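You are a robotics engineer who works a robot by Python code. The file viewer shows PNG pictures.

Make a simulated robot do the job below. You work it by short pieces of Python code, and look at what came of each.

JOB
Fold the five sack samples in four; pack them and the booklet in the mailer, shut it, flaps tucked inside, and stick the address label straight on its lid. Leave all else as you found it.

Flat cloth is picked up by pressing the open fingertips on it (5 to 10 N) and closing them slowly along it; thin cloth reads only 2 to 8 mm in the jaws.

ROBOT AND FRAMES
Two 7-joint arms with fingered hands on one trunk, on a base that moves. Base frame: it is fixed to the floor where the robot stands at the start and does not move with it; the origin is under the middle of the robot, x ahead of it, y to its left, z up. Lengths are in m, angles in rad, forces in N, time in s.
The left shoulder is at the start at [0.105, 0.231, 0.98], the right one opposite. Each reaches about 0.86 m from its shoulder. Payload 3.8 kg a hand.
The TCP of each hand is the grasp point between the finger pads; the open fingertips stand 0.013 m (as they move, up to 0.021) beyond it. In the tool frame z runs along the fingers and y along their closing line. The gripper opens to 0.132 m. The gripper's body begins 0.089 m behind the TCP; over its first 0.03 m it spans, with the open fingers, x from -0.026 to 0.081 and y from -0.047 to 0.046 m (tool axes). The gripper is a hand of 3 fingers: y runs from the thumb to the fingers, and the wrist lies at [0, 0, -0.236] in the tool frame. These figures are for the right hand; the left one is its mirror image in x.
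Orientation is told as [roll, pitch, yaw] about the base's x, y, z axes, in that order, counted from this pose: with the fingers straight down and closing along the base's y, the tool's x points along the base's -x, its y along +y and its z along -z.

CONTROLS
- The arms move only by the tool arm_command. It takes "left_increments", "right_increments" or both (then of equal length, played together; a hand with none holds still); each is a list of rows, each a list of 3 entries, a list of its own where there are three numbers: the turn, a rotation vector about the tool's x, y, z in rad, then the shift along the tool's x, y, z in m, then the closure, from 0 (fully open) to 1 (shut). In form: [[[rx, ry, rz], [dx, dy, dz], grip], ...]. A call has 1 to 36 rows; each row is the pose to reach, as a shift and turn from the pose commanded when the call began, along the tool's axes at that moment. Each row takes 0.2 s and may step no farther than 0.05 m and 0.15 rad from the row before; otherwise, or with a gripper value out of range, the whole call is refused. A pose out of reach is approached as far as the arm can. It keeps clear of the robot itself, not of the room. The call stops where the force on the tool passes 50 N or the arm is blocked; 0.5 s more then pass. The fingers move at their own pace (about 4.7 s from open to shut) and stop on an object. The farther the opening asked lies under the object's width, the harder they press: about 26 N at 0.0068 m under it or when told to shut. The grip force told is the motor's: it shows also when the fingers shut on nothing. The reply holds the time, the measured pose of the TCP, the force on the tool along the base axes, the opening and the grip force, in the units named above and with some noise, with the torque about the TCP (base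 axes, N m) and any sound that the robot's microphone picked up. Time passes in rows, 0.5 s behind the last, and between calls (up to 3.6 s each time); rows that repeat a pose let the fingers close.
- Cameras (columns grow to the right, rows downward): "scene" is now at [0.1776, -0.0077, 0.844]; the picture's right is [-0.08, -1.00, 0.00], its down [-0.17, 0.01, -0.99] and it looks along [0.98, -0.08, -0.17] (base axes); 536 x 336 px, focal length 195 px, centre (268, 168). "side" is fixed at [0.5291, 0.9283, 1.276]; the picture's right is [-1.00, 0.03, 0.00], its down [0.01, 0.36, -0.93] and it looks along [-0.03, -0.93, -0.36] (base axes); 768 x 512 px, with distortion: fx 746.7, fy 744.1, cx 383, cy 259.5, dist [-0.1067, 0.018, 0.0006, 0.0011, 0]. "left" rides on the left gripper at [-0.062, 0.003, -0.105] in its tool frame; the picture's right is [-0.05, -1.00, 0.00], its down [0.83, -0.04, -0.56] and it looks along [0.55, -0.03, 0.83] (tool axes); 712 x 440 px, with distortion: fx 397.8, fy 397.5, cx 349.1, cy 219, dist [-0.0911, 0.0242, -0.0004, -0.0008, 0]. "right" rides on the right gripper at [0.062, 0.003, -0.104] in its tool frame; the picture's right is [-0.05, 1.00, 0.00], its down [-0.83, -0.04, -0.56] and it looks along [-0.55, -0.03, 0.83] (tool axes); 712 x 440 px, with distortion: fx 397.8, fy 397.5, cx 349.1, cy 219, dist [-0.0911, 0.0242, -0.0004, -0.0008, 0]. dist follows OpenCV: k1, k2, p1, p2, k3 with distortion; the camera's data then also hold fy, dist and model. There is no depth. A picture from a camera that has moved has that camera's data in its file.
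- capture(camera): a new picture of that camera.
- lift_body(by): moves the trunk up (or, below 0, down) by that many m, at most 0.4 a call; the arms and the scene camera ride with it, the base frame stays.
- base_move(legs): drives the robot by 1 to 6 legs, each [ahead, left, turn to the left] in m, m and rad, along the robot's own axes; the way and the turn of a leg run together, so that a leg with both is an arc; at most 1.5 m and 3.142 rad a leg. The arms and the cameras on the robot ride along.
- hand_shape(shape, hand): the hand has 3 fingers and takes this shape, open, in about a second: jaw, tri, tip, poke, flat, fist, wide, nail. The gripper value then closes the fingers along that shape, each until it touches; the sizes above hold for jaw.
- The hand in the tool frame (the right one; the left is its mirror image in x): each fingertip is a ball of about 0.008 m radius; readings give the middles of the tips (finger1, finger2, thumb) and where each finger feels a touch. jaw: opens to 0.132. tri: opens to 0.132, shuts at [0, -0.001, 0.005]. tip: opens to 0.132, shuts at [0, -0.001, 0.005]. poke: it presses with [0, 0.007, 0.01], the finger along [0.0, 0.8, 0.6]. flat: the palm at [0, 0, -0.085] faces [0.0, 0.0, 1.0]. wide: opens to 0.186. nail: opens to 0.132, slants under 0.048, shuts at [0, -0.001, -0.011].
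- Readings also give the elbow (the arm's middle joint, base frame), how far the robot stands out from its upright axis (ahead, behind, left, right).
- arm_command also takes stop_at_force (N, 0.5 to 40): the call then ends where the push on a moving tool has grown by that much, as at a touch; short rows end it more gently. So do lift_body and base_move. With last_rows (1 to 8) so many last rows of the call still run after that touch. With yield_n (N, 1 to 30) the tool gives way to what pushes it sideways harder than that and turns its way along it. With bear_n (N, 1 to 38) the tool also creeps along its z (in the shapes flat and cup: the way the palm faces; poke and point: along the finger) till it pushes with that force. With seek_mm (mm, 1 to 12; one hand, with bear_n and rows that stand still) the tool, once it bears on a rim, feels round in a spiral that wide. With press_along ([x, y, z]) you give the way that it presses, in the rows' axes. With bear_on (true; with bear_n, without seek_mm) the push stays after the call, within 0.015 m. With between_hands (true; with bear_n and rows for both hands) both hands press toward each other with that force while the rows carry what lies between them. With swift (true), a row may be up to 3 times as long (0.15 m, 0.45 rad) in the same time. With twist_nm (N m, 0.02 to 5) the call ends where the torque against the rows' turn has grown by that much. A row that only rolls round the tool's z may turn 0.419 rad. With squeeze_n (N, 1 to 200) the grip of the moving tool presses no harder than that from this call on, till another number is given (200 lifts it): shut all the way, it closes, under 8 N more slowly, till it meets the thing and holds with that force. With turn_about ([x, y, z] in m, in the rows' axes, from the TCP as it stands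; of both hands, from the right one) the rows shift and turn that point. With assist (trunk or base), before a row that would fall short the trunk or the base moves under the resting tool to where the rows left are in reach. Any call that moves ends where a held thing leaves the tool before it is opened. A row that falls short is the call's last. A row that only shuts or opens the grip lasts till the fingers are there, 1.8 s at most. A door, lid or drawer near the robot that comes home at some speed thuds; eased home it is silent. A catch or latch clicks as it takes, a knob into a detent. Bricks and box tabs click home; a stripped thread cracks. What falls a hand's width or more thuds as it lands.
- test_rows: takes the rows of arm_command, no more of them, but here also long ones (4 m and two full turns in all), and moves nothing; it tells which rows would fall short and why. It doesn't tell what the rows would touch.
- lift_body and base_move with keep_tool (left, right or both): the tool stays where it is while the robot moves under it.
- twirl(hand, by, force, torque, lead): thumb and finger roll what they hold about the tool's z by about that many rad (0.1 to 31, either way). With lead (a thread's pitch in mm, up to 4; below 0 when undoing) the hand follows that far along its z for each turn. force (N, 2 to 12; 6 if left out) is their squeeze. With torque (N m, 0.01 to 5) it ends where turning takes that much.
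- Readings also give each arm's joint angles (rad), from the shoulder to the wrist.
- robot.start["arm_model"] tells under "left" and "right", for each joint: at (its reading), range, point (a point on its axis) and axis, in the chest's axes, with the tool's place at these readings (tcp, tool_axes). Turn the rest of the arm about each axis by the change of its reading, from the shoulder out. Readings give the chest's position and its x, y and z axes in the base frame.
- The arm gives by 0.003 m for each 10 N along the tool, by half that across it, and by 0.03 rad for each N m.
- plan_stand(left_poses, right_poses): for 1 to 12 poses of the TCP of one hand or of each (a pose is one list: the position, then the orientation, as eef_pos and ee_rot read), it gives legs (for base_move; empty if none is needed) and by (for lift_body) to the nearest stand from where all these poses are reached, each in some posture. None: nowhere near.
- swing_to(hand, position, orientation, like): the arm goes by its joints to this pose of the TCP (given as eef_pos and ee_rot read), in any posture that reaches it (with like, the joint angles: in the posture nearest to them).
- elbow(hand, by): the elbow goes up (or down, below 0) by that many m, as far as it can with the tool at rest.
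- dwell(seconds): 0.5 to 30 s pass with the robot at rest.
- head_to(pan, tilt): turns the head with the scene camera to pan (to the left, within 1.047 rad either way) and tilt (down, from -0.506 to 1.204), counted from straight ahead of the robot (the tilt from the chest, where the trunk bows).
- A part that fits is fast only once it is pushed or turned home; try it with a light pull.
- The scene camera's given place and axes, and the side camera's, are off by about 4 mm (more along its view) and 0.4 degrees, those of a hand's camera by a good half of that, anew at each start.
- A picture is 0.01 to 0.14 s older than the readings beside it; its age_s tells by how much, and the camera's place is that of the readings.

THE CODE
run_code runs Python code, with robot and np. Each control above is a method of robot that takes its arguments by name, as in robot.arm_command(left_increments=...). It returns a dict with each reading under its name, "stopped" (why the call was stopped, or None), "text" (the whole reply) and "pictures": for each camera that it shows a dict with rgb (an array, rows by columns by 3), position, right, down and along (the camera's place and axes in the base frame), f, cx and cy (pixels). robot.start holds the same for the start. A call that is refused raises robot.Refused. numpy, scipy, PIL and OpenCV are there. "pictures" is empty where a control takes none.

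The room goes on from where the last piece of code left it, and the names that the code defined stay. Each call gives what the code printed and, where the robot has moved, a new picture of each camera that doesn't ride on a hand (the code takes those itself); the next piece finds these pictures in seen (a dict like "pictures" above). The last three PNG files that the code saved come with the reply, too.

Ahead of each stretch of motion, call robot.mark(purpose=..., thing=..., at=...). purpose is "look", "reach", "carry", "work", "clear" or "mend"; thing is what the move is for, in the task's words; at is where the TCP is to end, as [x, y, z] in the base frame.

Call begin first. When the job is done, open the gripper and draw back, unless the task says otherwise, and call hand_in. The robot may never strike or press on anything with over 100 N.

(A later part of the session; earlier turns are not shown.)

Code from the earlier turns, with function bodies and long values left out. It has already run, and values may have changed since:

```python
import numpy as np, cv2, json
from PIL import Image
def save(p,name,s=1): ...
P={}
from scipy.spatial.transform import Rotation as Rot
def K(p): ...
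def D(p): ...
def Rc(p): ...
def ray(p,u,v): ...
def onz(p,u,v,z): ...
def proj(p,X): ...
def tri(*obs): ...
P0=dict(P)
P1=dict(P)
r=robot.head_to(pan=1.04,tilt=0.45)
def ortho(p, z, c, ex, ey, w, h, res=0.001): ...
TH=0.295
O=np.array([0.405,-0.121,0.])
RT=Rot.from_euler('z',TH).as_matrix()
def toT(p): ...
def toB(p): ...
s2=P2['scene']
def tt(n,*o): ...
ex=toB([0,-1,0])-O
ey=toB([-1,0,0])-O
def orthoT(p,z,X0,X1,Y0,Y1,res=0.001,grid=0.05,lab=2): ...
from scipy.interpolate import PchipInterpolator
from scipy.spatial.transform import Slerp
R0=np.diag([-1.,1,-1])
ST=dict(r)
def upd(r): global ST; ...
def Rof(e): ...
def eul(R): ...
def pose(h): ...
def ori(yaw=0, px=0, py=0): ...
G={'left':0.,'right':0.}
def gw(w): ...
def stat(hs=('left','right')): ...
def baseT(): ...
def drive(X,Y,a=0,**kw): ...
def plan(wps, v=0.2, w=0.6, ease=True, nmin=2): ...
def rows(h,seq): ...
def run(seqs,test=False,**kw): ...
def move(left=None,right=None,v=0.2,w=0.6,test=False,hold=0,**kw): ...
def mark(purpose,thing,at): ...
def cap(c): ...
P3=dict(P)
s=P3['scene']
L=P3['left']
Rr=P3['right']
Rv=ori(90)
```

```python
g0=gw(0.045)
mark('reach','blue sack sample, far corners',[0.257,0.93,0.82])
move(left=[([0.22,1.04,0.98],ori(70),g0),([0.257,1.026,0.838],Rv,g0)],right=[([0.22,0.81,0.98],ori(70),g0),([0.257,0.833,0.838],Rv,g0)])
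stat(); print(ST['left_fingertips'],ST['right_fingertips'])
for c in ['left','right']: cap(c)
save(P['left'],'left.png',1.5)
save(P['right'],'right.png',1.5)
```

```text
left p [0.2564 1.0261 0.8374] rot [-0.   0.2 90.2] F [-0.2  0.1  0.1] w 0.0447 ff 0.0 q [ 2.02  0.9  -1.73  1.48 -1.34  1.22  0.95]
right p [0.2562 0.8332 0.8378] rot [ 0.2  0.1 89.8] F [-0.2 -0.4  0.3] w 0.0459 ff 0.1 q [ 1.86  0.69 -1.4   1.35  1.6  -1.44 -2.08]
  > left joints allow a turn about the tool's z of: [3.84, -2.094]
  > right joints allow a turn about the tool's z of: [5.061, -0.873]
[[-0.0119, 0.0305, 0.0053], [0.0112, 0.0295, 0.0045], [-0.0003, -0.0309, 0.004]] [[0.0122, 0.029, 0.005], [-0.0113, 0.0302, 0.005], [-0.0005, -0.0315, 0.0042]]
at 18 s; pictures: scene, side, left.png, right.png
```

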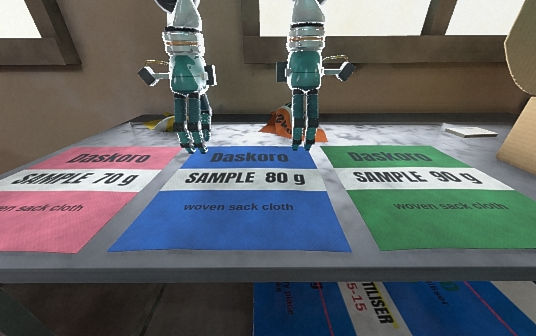

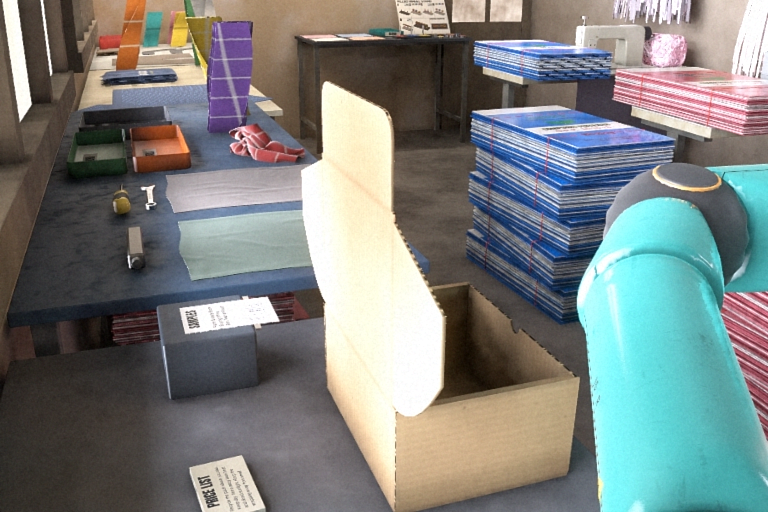

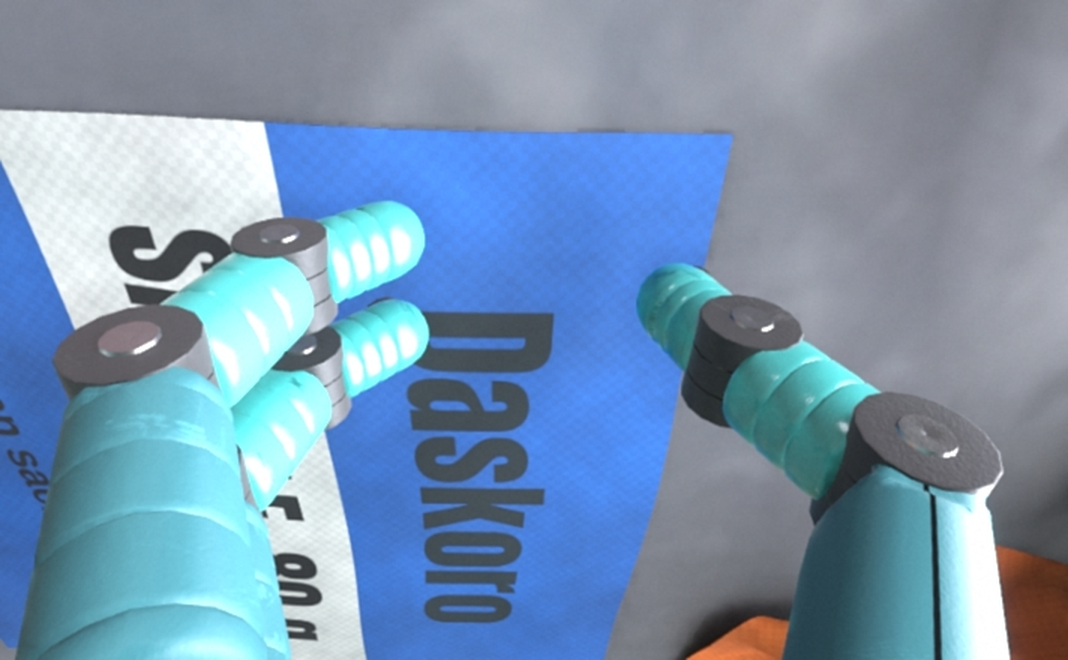

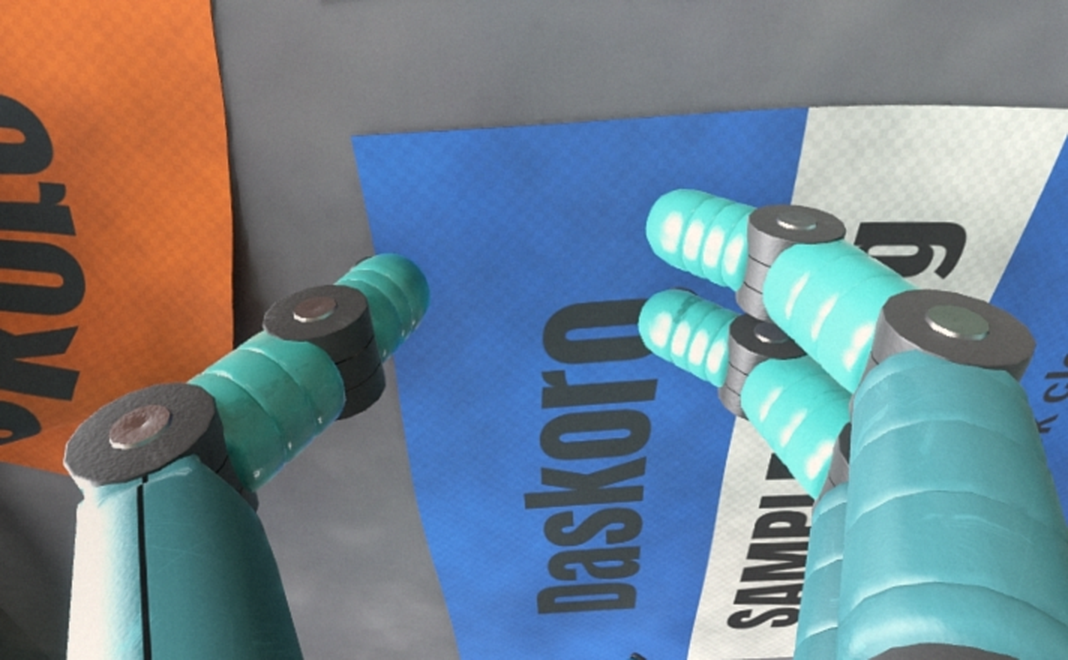

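```python
def pxT(c,u,v,z=0.802,s=1.5): 
    p=P[c] if isinstance(c,str) else c
    return toT(onz(p,u/s,v/s,z))
print(pxT('left',733,134),pxT('right',351,136))
def still(hs,gs,**kw):
    return run({h:[(*pose(h),g) for g in gs] for h in hs},**kw)
mark('reach','blue sack sample, far corners',[0.257,0.93,0.815])
move(left=[([0.257,1.026,0.823],Rv,g0)],right=[([0.257,0.833,0.823],Rv,g0)],v=0.05)
still(['left','right'],[g0]*6,bear_n=6)
stat()
for c in ['left','right']: cap(c)
save(P['left'],'left.png',1.5)
save(P['right'],'right.png',1.5)
```

```text
[0.3044 1.0528 0.802 ] [0.2956 0.8081 0.802 ]
left p [0.257  1.0259 0.821 ] rot [ 0.  -0.2 89.7] F [ 0.1 -0.2  6.1] w 0.0456 ff 0.0 q [ 1.99  0.88 -1.74  1.46 -1.36  1.2   0.94]
right p [0.2559 0.8332 0.8169] rot [ 0.   0.  90.3] F [-0.8 -2.2  6.8] w 0.0456 ff 0.1 q [ 1.83  0.67 -1.41  1.34  1.57 -1.41 -2.09]
  > left joints allow a turn about the tool's z of: [3.84, -2.094]
  > right joints allow a turn about the tool's z of: [5.061, -0.873]
at 21 s; pictures: scene, side, left.png, right.png
```

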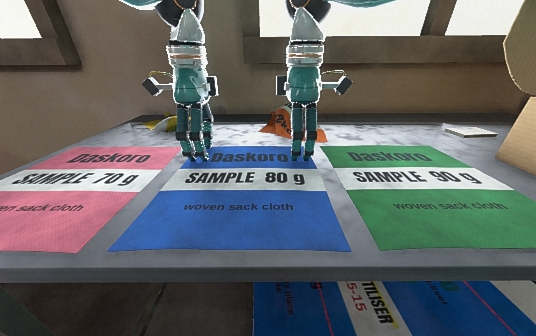

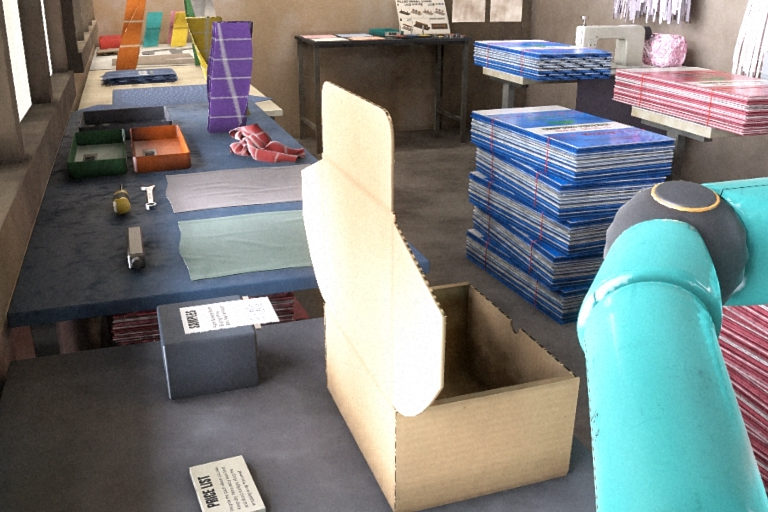

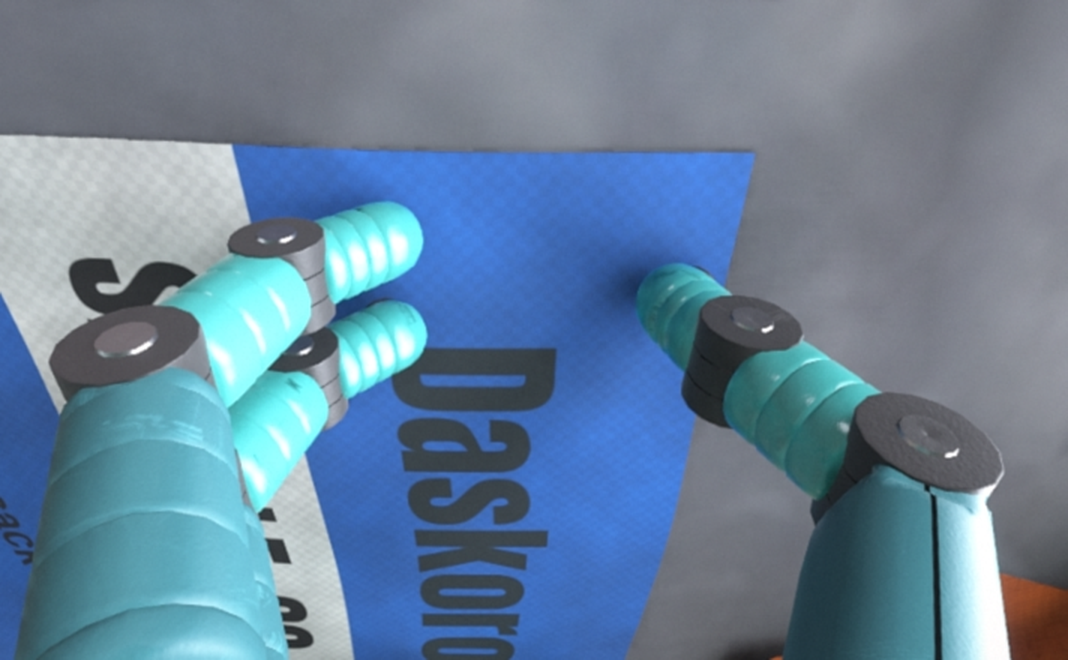

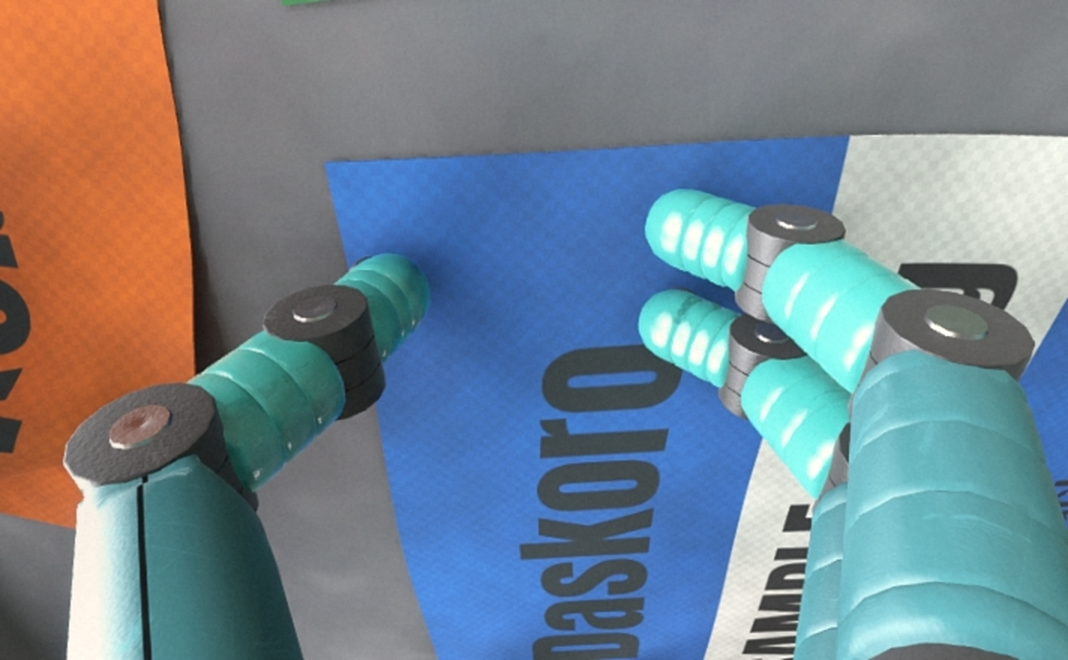

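```python
def hands(hs=('left','right'),name='hands.png'):
    ims=[cap(c)['rgb'] for c in hs]
    Image.fromarray(np.hstack(ims)).save(name)
def scn(name='scene.png',s=3): save(cap('scene'),name,s)
mark('work','blue sack sample, pinch',[0.257,0.93,0.818])
still(['left','right'],list(np.linspace(g0,1,11)[1:])+[1,1],bear_n=6)
stat(); print(ST['left_fingertips'],ST['right_fingertips'])
hands(); scn()
```

```text
left p [0.2568 1.0259 0.8194] rot [-0.  -0.3 89.7] F [-1.   0.4  6. ] w 0.0078 ff 25.7 q [ 1.99  0.88 -1.74  1.46 -1.36  1.2   0.95]
right p [0.2561 0.8335 0.8144] rot [-0.3  0.  90.3] F [-1.1  0.3  5.4] w 0.0075 ff 25.9 q [ 1.83  0.67 -1.41  1.34  1.56 -1.41 -2.09]
  > left joints allow a turn about the tool's z of: [3.84, -2.094]
  > right joints allow a turn about the tool's z of: [5.061, -0.873]
[[-0.0121, 0.0077, 0.0041], [0.0123, 0.0085, 0.0035], [-0.0004, -0.0083, 0.0014]] [[0.012, 0.0059, 0.003], [-0.0124, 0.006, 0.0026], [0.0003, -0.007, 0.0013]]
at 27 s; pictures: scene, side, hands.png, scene.png
```

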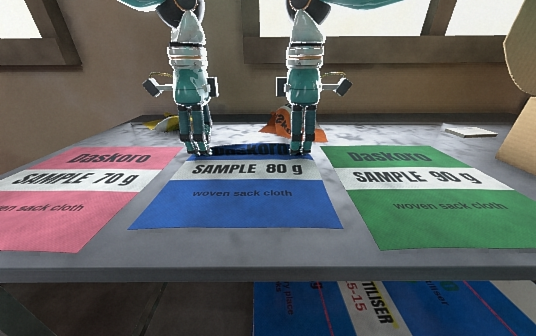

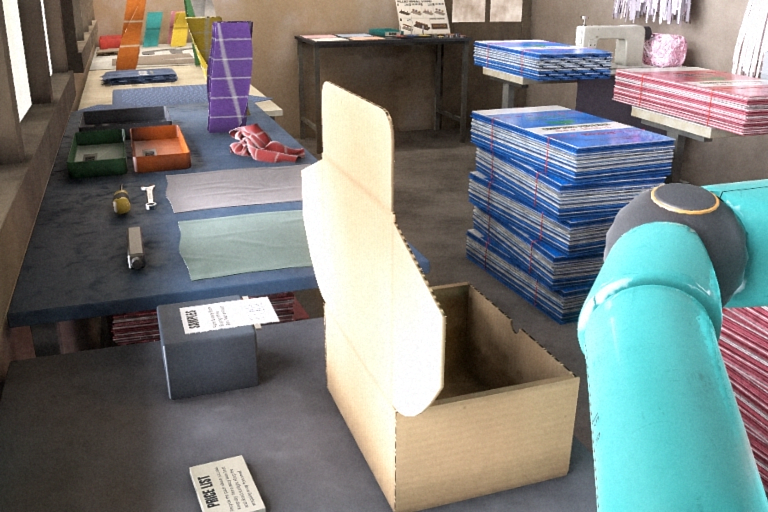

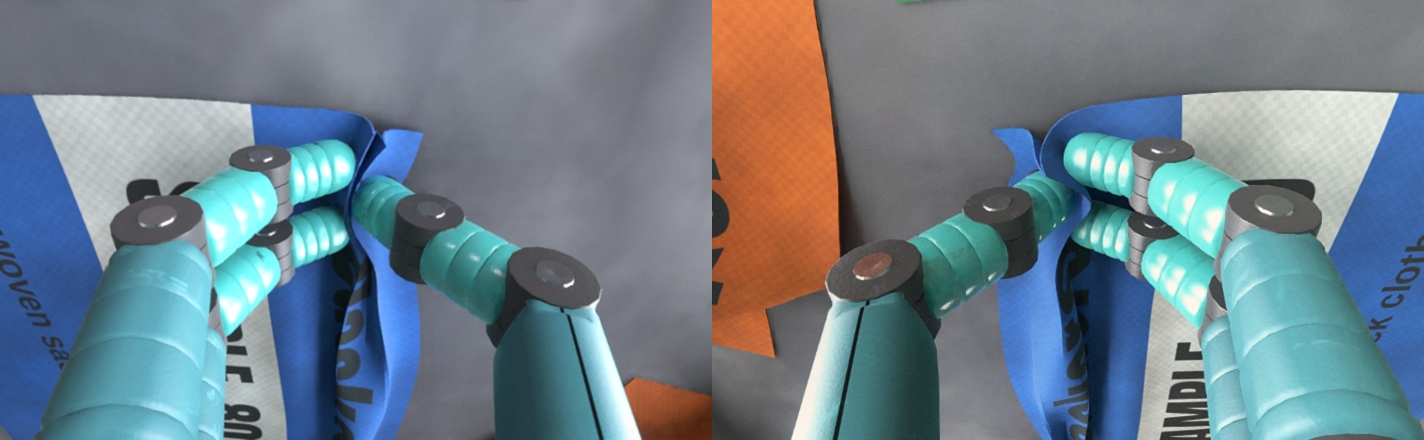

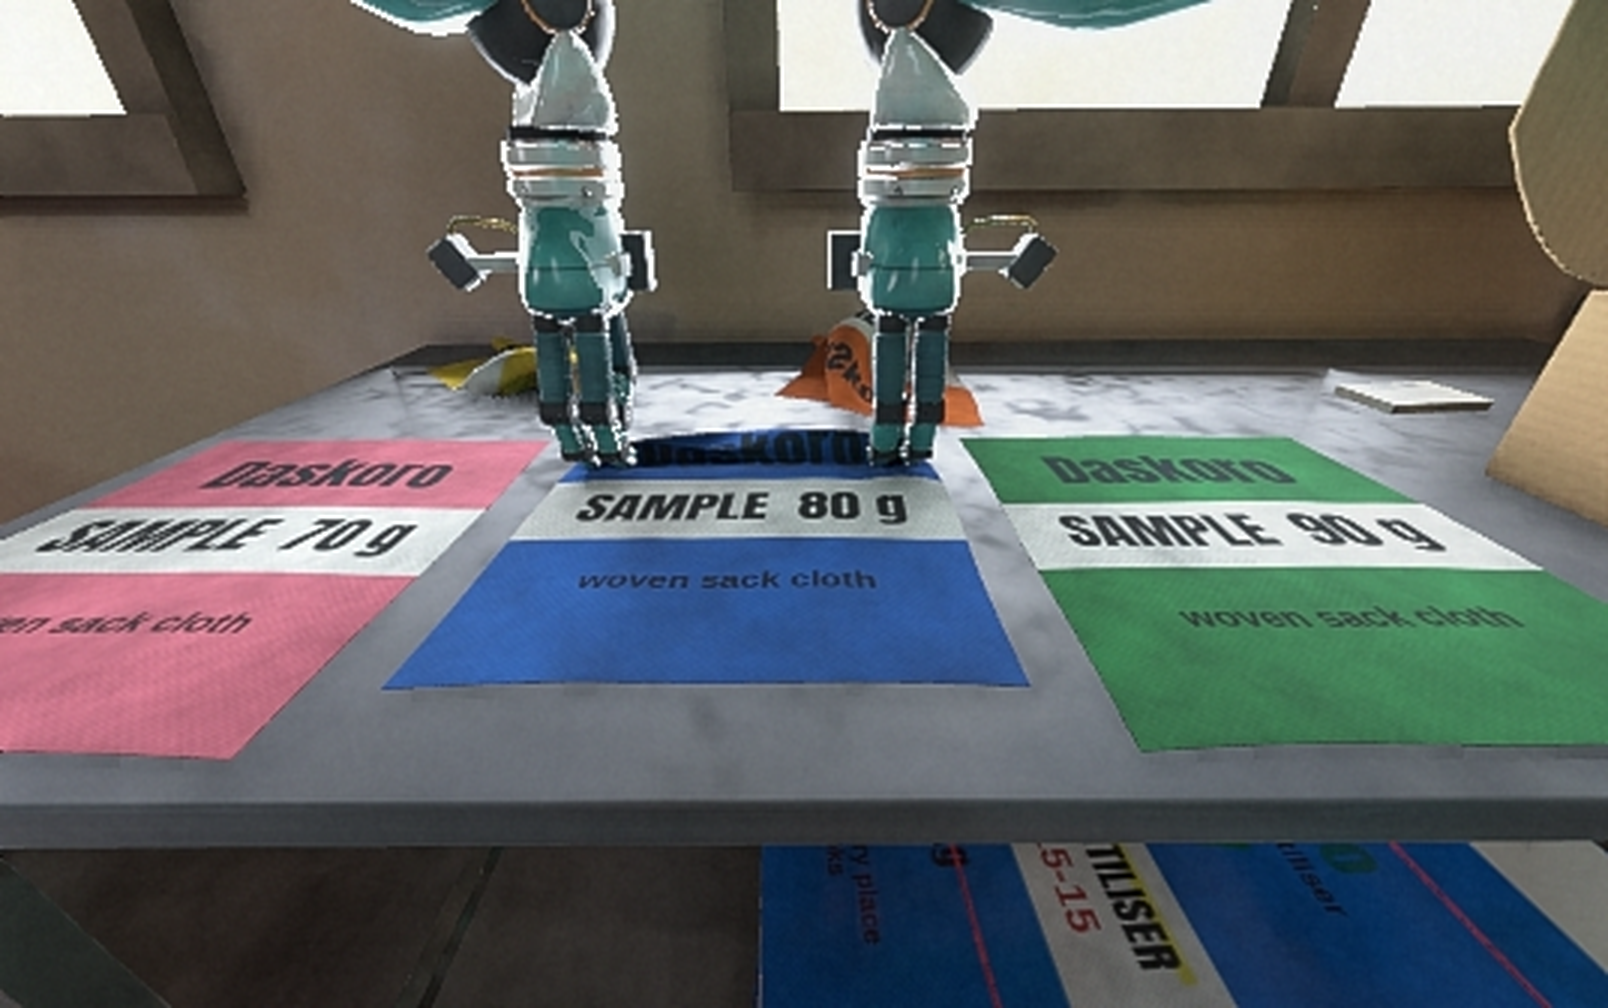

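```python
print(pxT('scene',383,689,s=3),pxT('scene',1029,686,s=3))
yl,yr=1.025,0.834
pth=[(0.243,0.850,5),(0.20,0.885,18),(0.145,0.882,32),(0.10,0.858,42)]
Lw=[([x,yl,z+0.004],ori(90,a),1) for x,z,a in pth]; Rw=[([x,yr,z],ori(90,a),1) for x,z,a in pth]
r=move(left=Lw,right=Rw,v=0.1,test=True)
if 'every row is in reach' in r['text']:
    mark('work','blue sack sample, first fold',[0.10,0.93,0.858])
    move(left=Lw,right=Rw,v=0.1)
    stat(); hands(); scn()
```

```text
[0.0453 1.0485 0.802 ] [0.0469 0.8036 0.802 ]
left hand would fall short: row 9, 10, 11 (row 9: joint 4 at its end (1 is at the shoulder); short by 0.004 m and 0.017 rad; the last pose is in reach with the trunk moved by 0.05 m; with assist the robot looks for a place from which the rows are in reach)
left fingertips at the last pose, as now bent (base frame): [[0.196, 0.9, 0.851], [0.203, 0.876, 0.852], [0.21, 0.891, 0.863]]
right fingertips at the last pose, as now bent (base frame): [[0.26, 0.694, 0.849], [0.253, 0.717, 0.849], [0.265, 0.708, 0.86]]
at 27 s; pictures: scene, side
```

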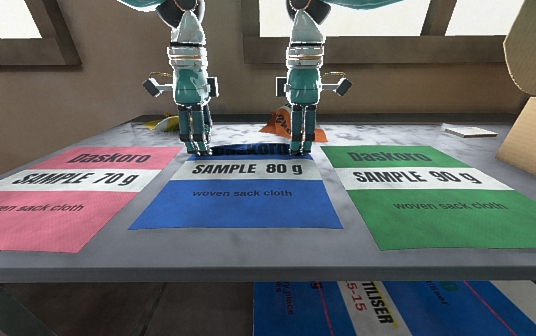

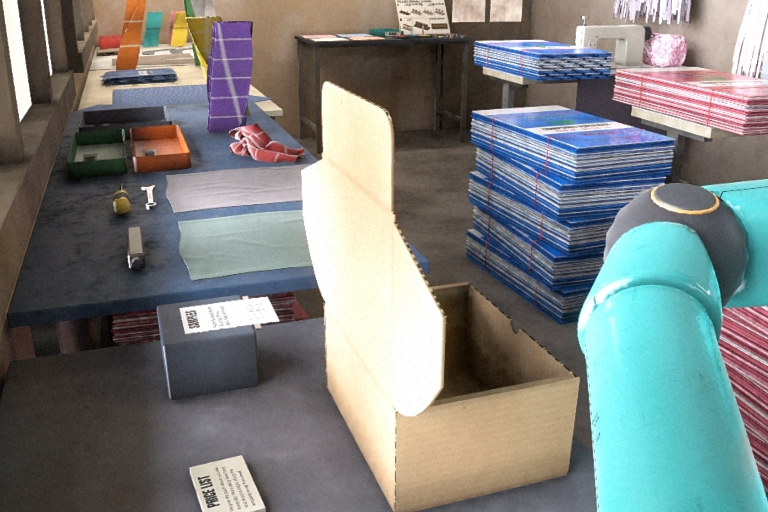

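```python
mark('work','blue sack sample, first fold',[0.10,0.93,0.858])
move(left=Lw,right=Rw,v=0.1,assist='trunk')
stat(); hands(); scn(); print(ST['trunk travel left (down, up)'])
```

```text
left p [0.1001 1.0252 0.8591] rot [-41.9  -0.1  90.2] F [ 1.7  0.9 -0.6] w 0.0069 ff 26.1 q [ 1.76  0.88 -2.    2.45 -2.71  1.47  2.25]
right p [0.1002 0.8337 0.8559] rot [-41.7  -0.2  89.9] F [0.5 1.1 0.3] w 0.0069 ff 26.3 q [ 1.63  0.65 -1.75  2.3   0.54 -1.63 -0.98]
  > left joints allow a turn about the tool's z of: [5.934, -1.396]
  > right joints allow a turn about the tool's z of: [4.887, -3.142]
  > moved under the tool (ahead, left, up): [0.0, 0.0, 0.05]
[-0.458, 0.023]
at 32 s; pictures: scene, side, hands.png, scene.png
```

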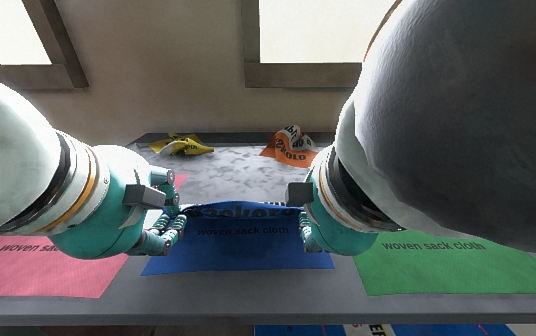

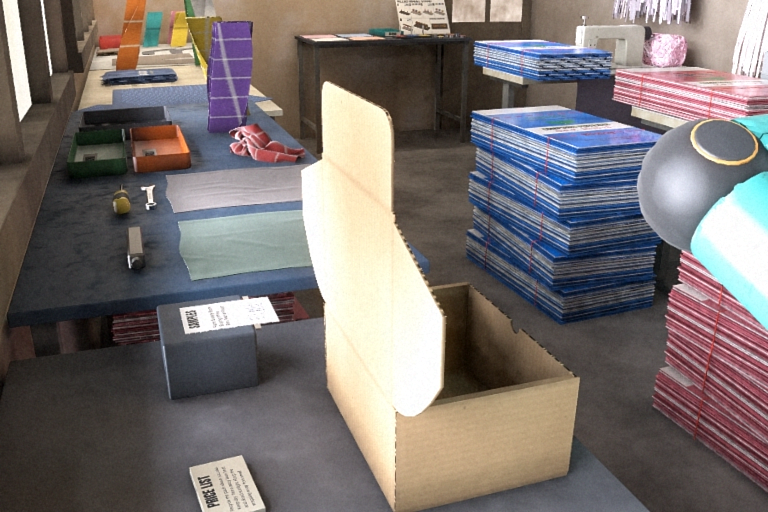

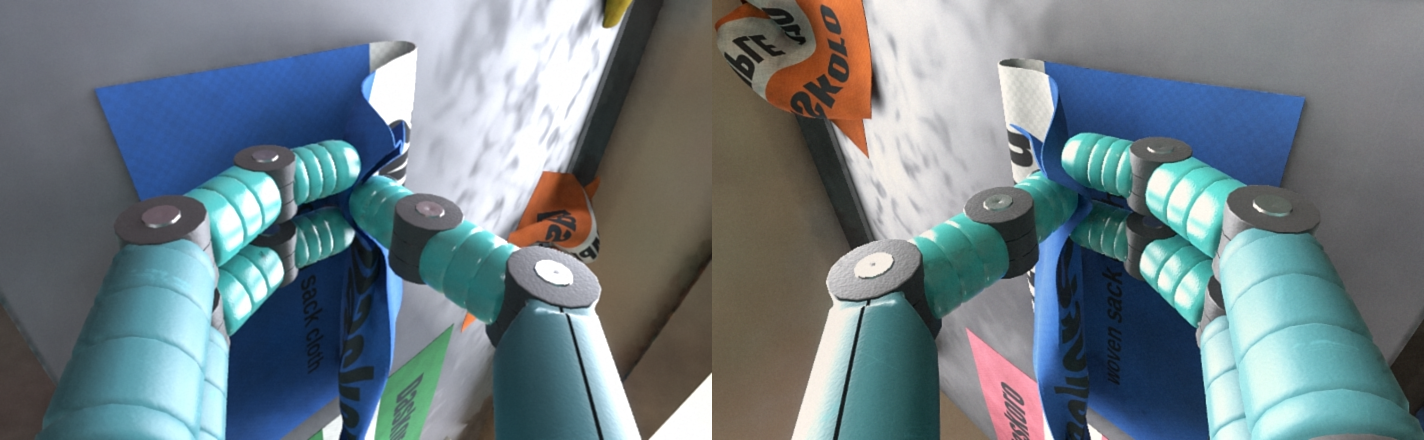

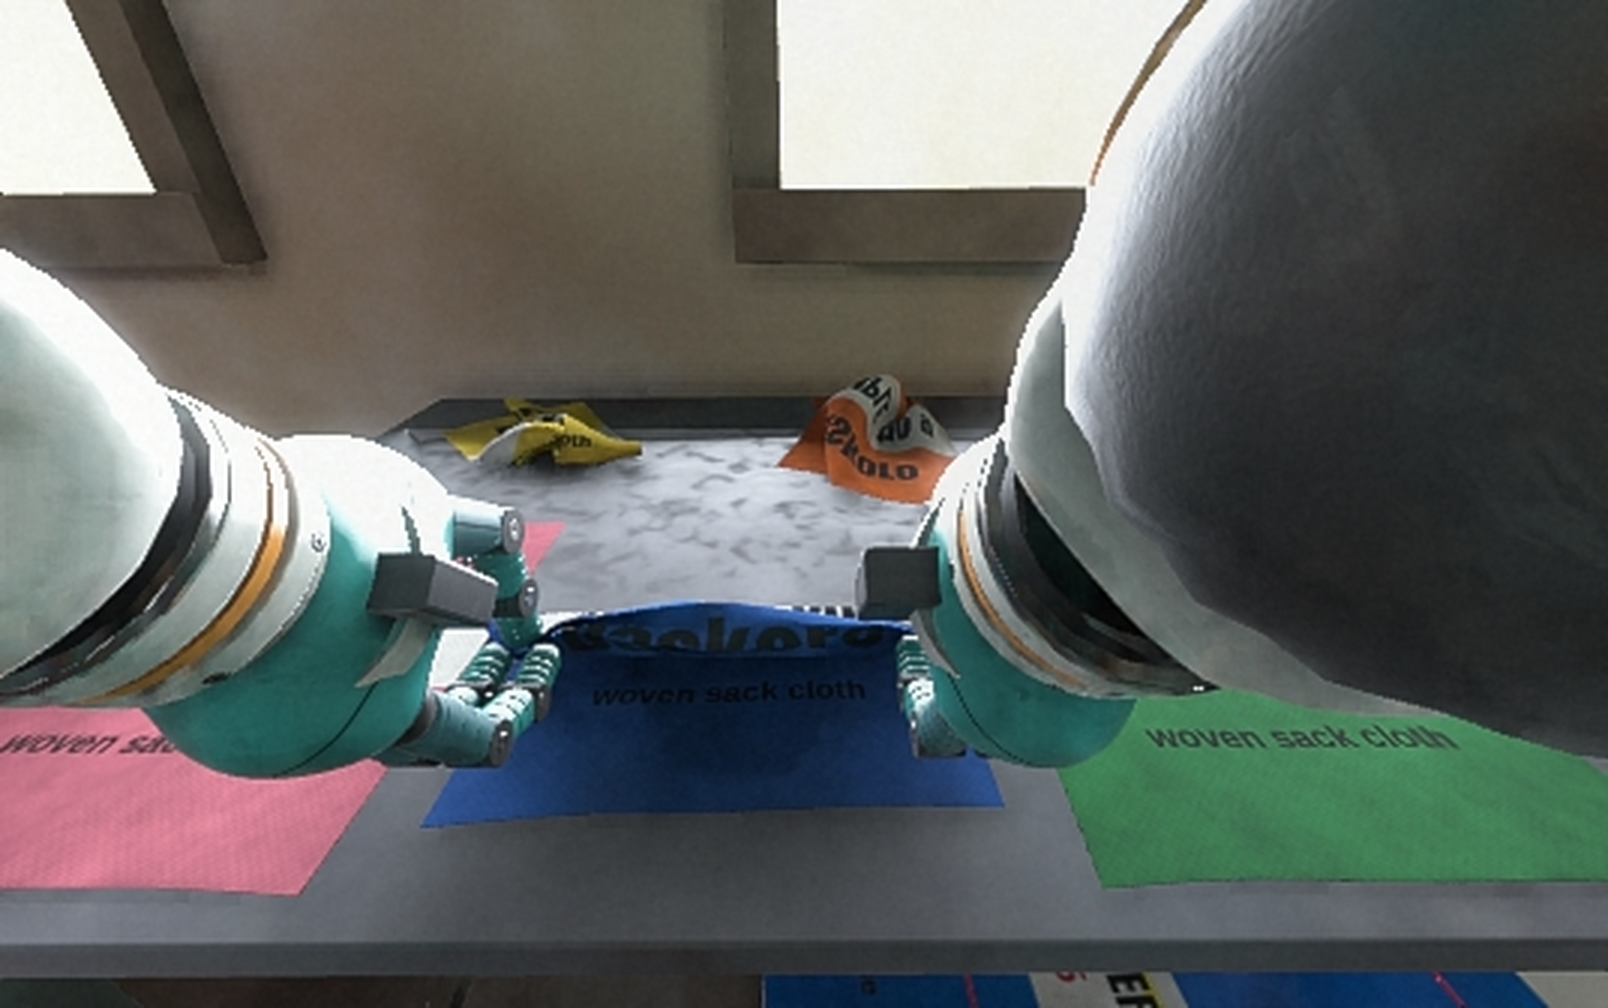

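```python
print(pxT('left',97,88,0.807,1),pxT('left',370,42,0.807,1),pxT('left',415,45,0.815,1))
print(pxT('right',1304-712,97,0.802,1),pxT('right',1044-712,61,0.802,1),pxT('right',999-712,64,0.81,1))
print(pxT('scene',423,827,s=3),pxT('scene',1003,806,s=3))
g1=gw(0.035)
Ra=ori(90,42)
move(left=[([0.104,yl,0.850],Ra,1),(None,None,g1)],right=[([0.104,yr,0.846],Ra,1),(None,None,g1)],v=0.05,hold=4)
stat(); hands(); scn()
```

```text
[0.0492 1.0546 0.807 ] [0.1562 1.0582 0.807 ] [0.1769 1.057  0.815 ]
[0.0515 0.808  0.802 ] [0.1569 0.8097 0.802 ] [0.1784 0.8115 0.81  ]
[0.0425 1.0485 0.802 ] [0.052  0.8032 0.802 ]
left p [0.1039 1.0248 0.8506] rot [-41.8  -0.1  90.2] F [ 1.8  1.7 -0.6] w 0.0366 ff 0.1 q [ 1.74  0.87 -2.    2.42 -2.73  1.46  2.25]
right p [0.1046 0.8341 0.8461] rot [-42.1  -0.2  89.9] F [0.3 0.9 0. ] w 0.0354 ff 0.1 q [ 1.61  0.64 -1.76  2.28  0.51 -1.62 -0.98]
  > left joints allow a turn about the tool's z of: [5.934, -1.396]
  > right joints allow a turn about the tool's z of: [4.887, -3.142]
at 33 s; pictures: scene, side, hands.png, scene.png
```

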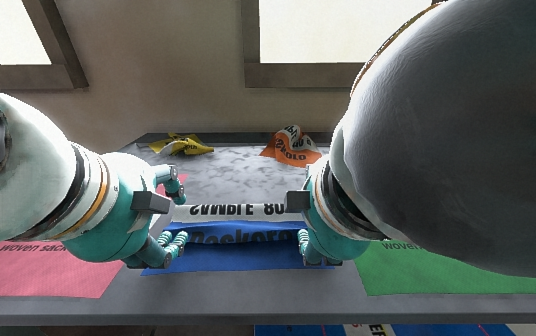

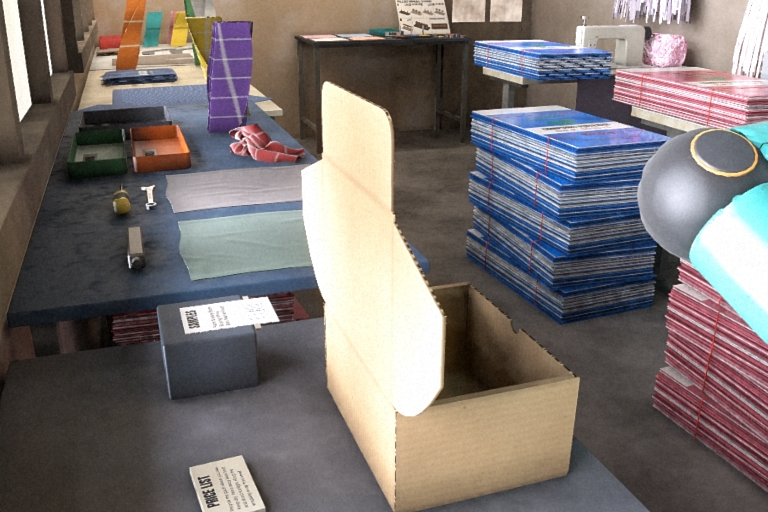

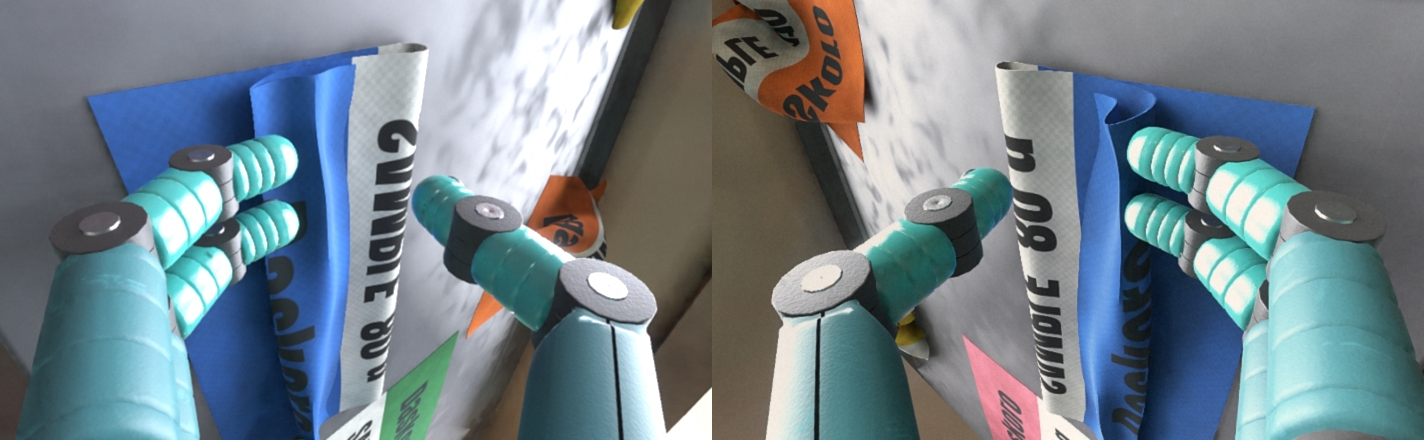

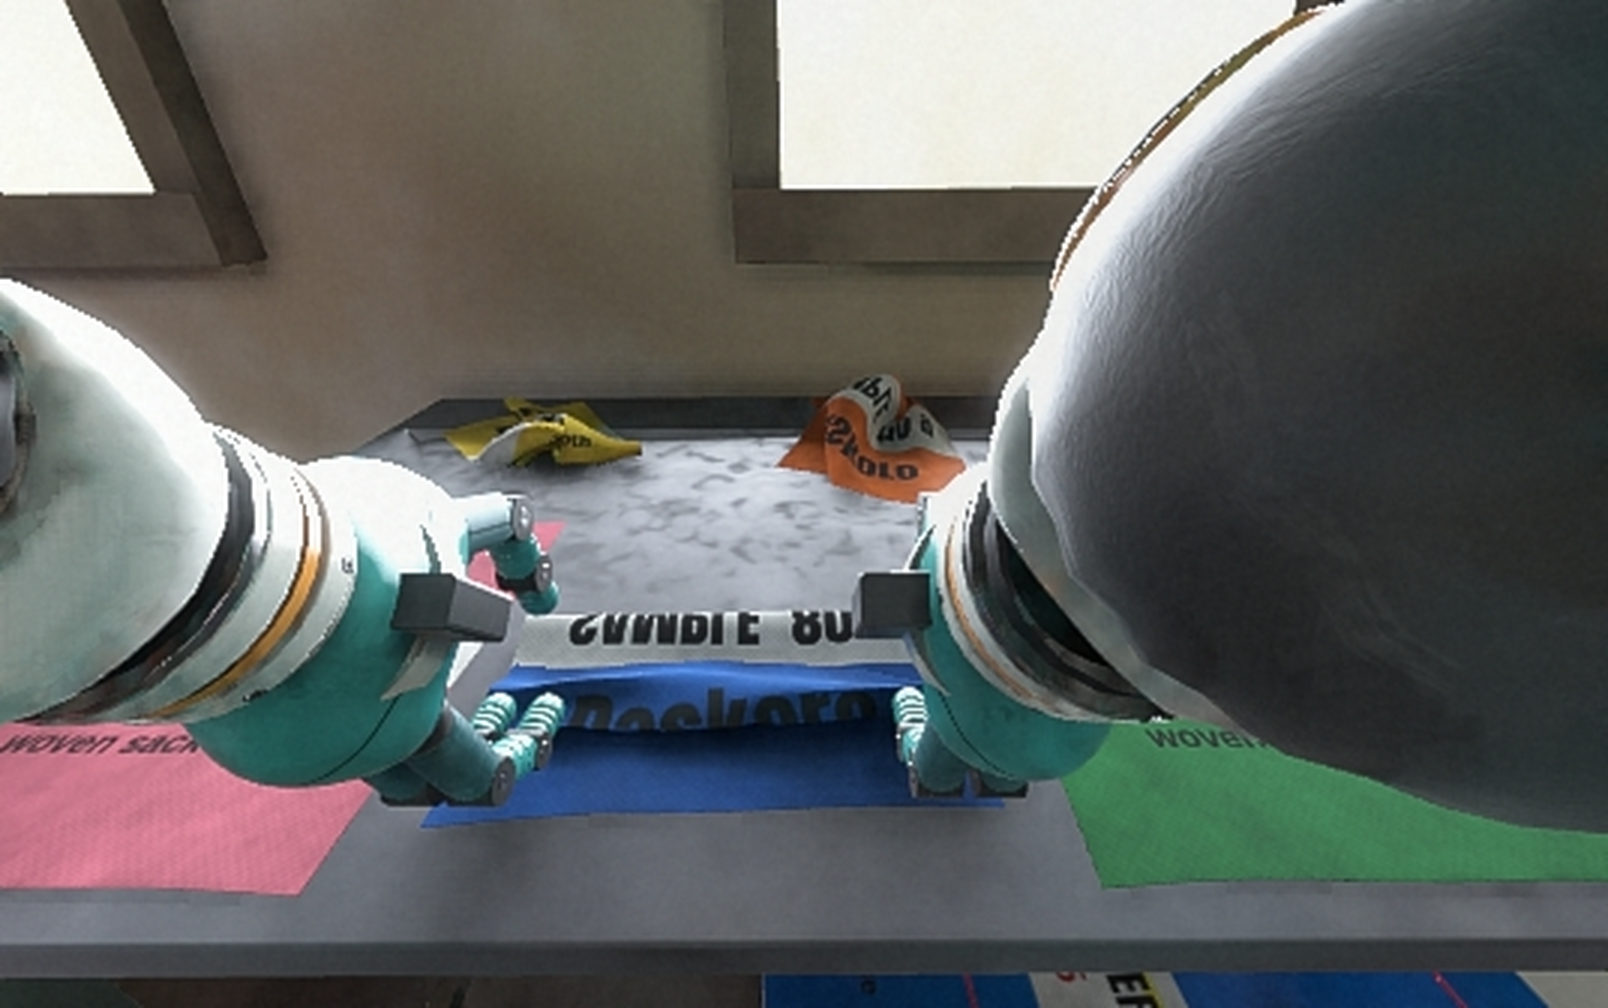

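```python
Pa=dict(P)
g2=gw(0.02)
mark('mend','blue sack sample, turned-back hem',[0.142,0.93,0.85])
move(left=[([0.118,yl,0.865],ori(90,25),g1),([0.145,yl-0.003,0.855],Rv,g2)],right=[([0.118,yr,0.861],ori(90,25),g1),([0.14,yr+0.003,0.851],Rv,g2)],v=0.1)
stat(); hands(); scn()
Pb=dict(P)
Image.fromarray(np.vstack([np.hstack([Pa['left']['rgb'][20:220,200:480],Pa['right']['rgb'][20:220,240:520]]),np.hstack([Pb['left']['rgb'][20:220,200:480],Pb['right']['rgb'][20:220,240:520]])])).resize((1680,1200),Image.BICUBIC).save('z.png')
```

```text
left p [0.1454 1.022  0.8546] rot [-0.2  0.4 89.7] F [ 0.2 -0.1 -0.1] w 0.0189 ff 0.1 q [ 1.91  0.92 -1.89  1.83 -1.44  1.02  1.22]
right p [0.1397 0.8375 0.8509] rot [-0.1  0.3 90.2] F [-0.3 -0.2 -0.1] w 0.0195 ff 0.1 q [ 1.69  0.72 -1.53  1.72  1.53 -1.3  -1.78]
  > left joints allow a turn about the tool's z of: [4.189, -1.745]
  > right joints allow a turn about the tool's z of: [4.712, -1.222]
at 36 s; pictures: scene, side, hands.png, scene.png, z.png
```

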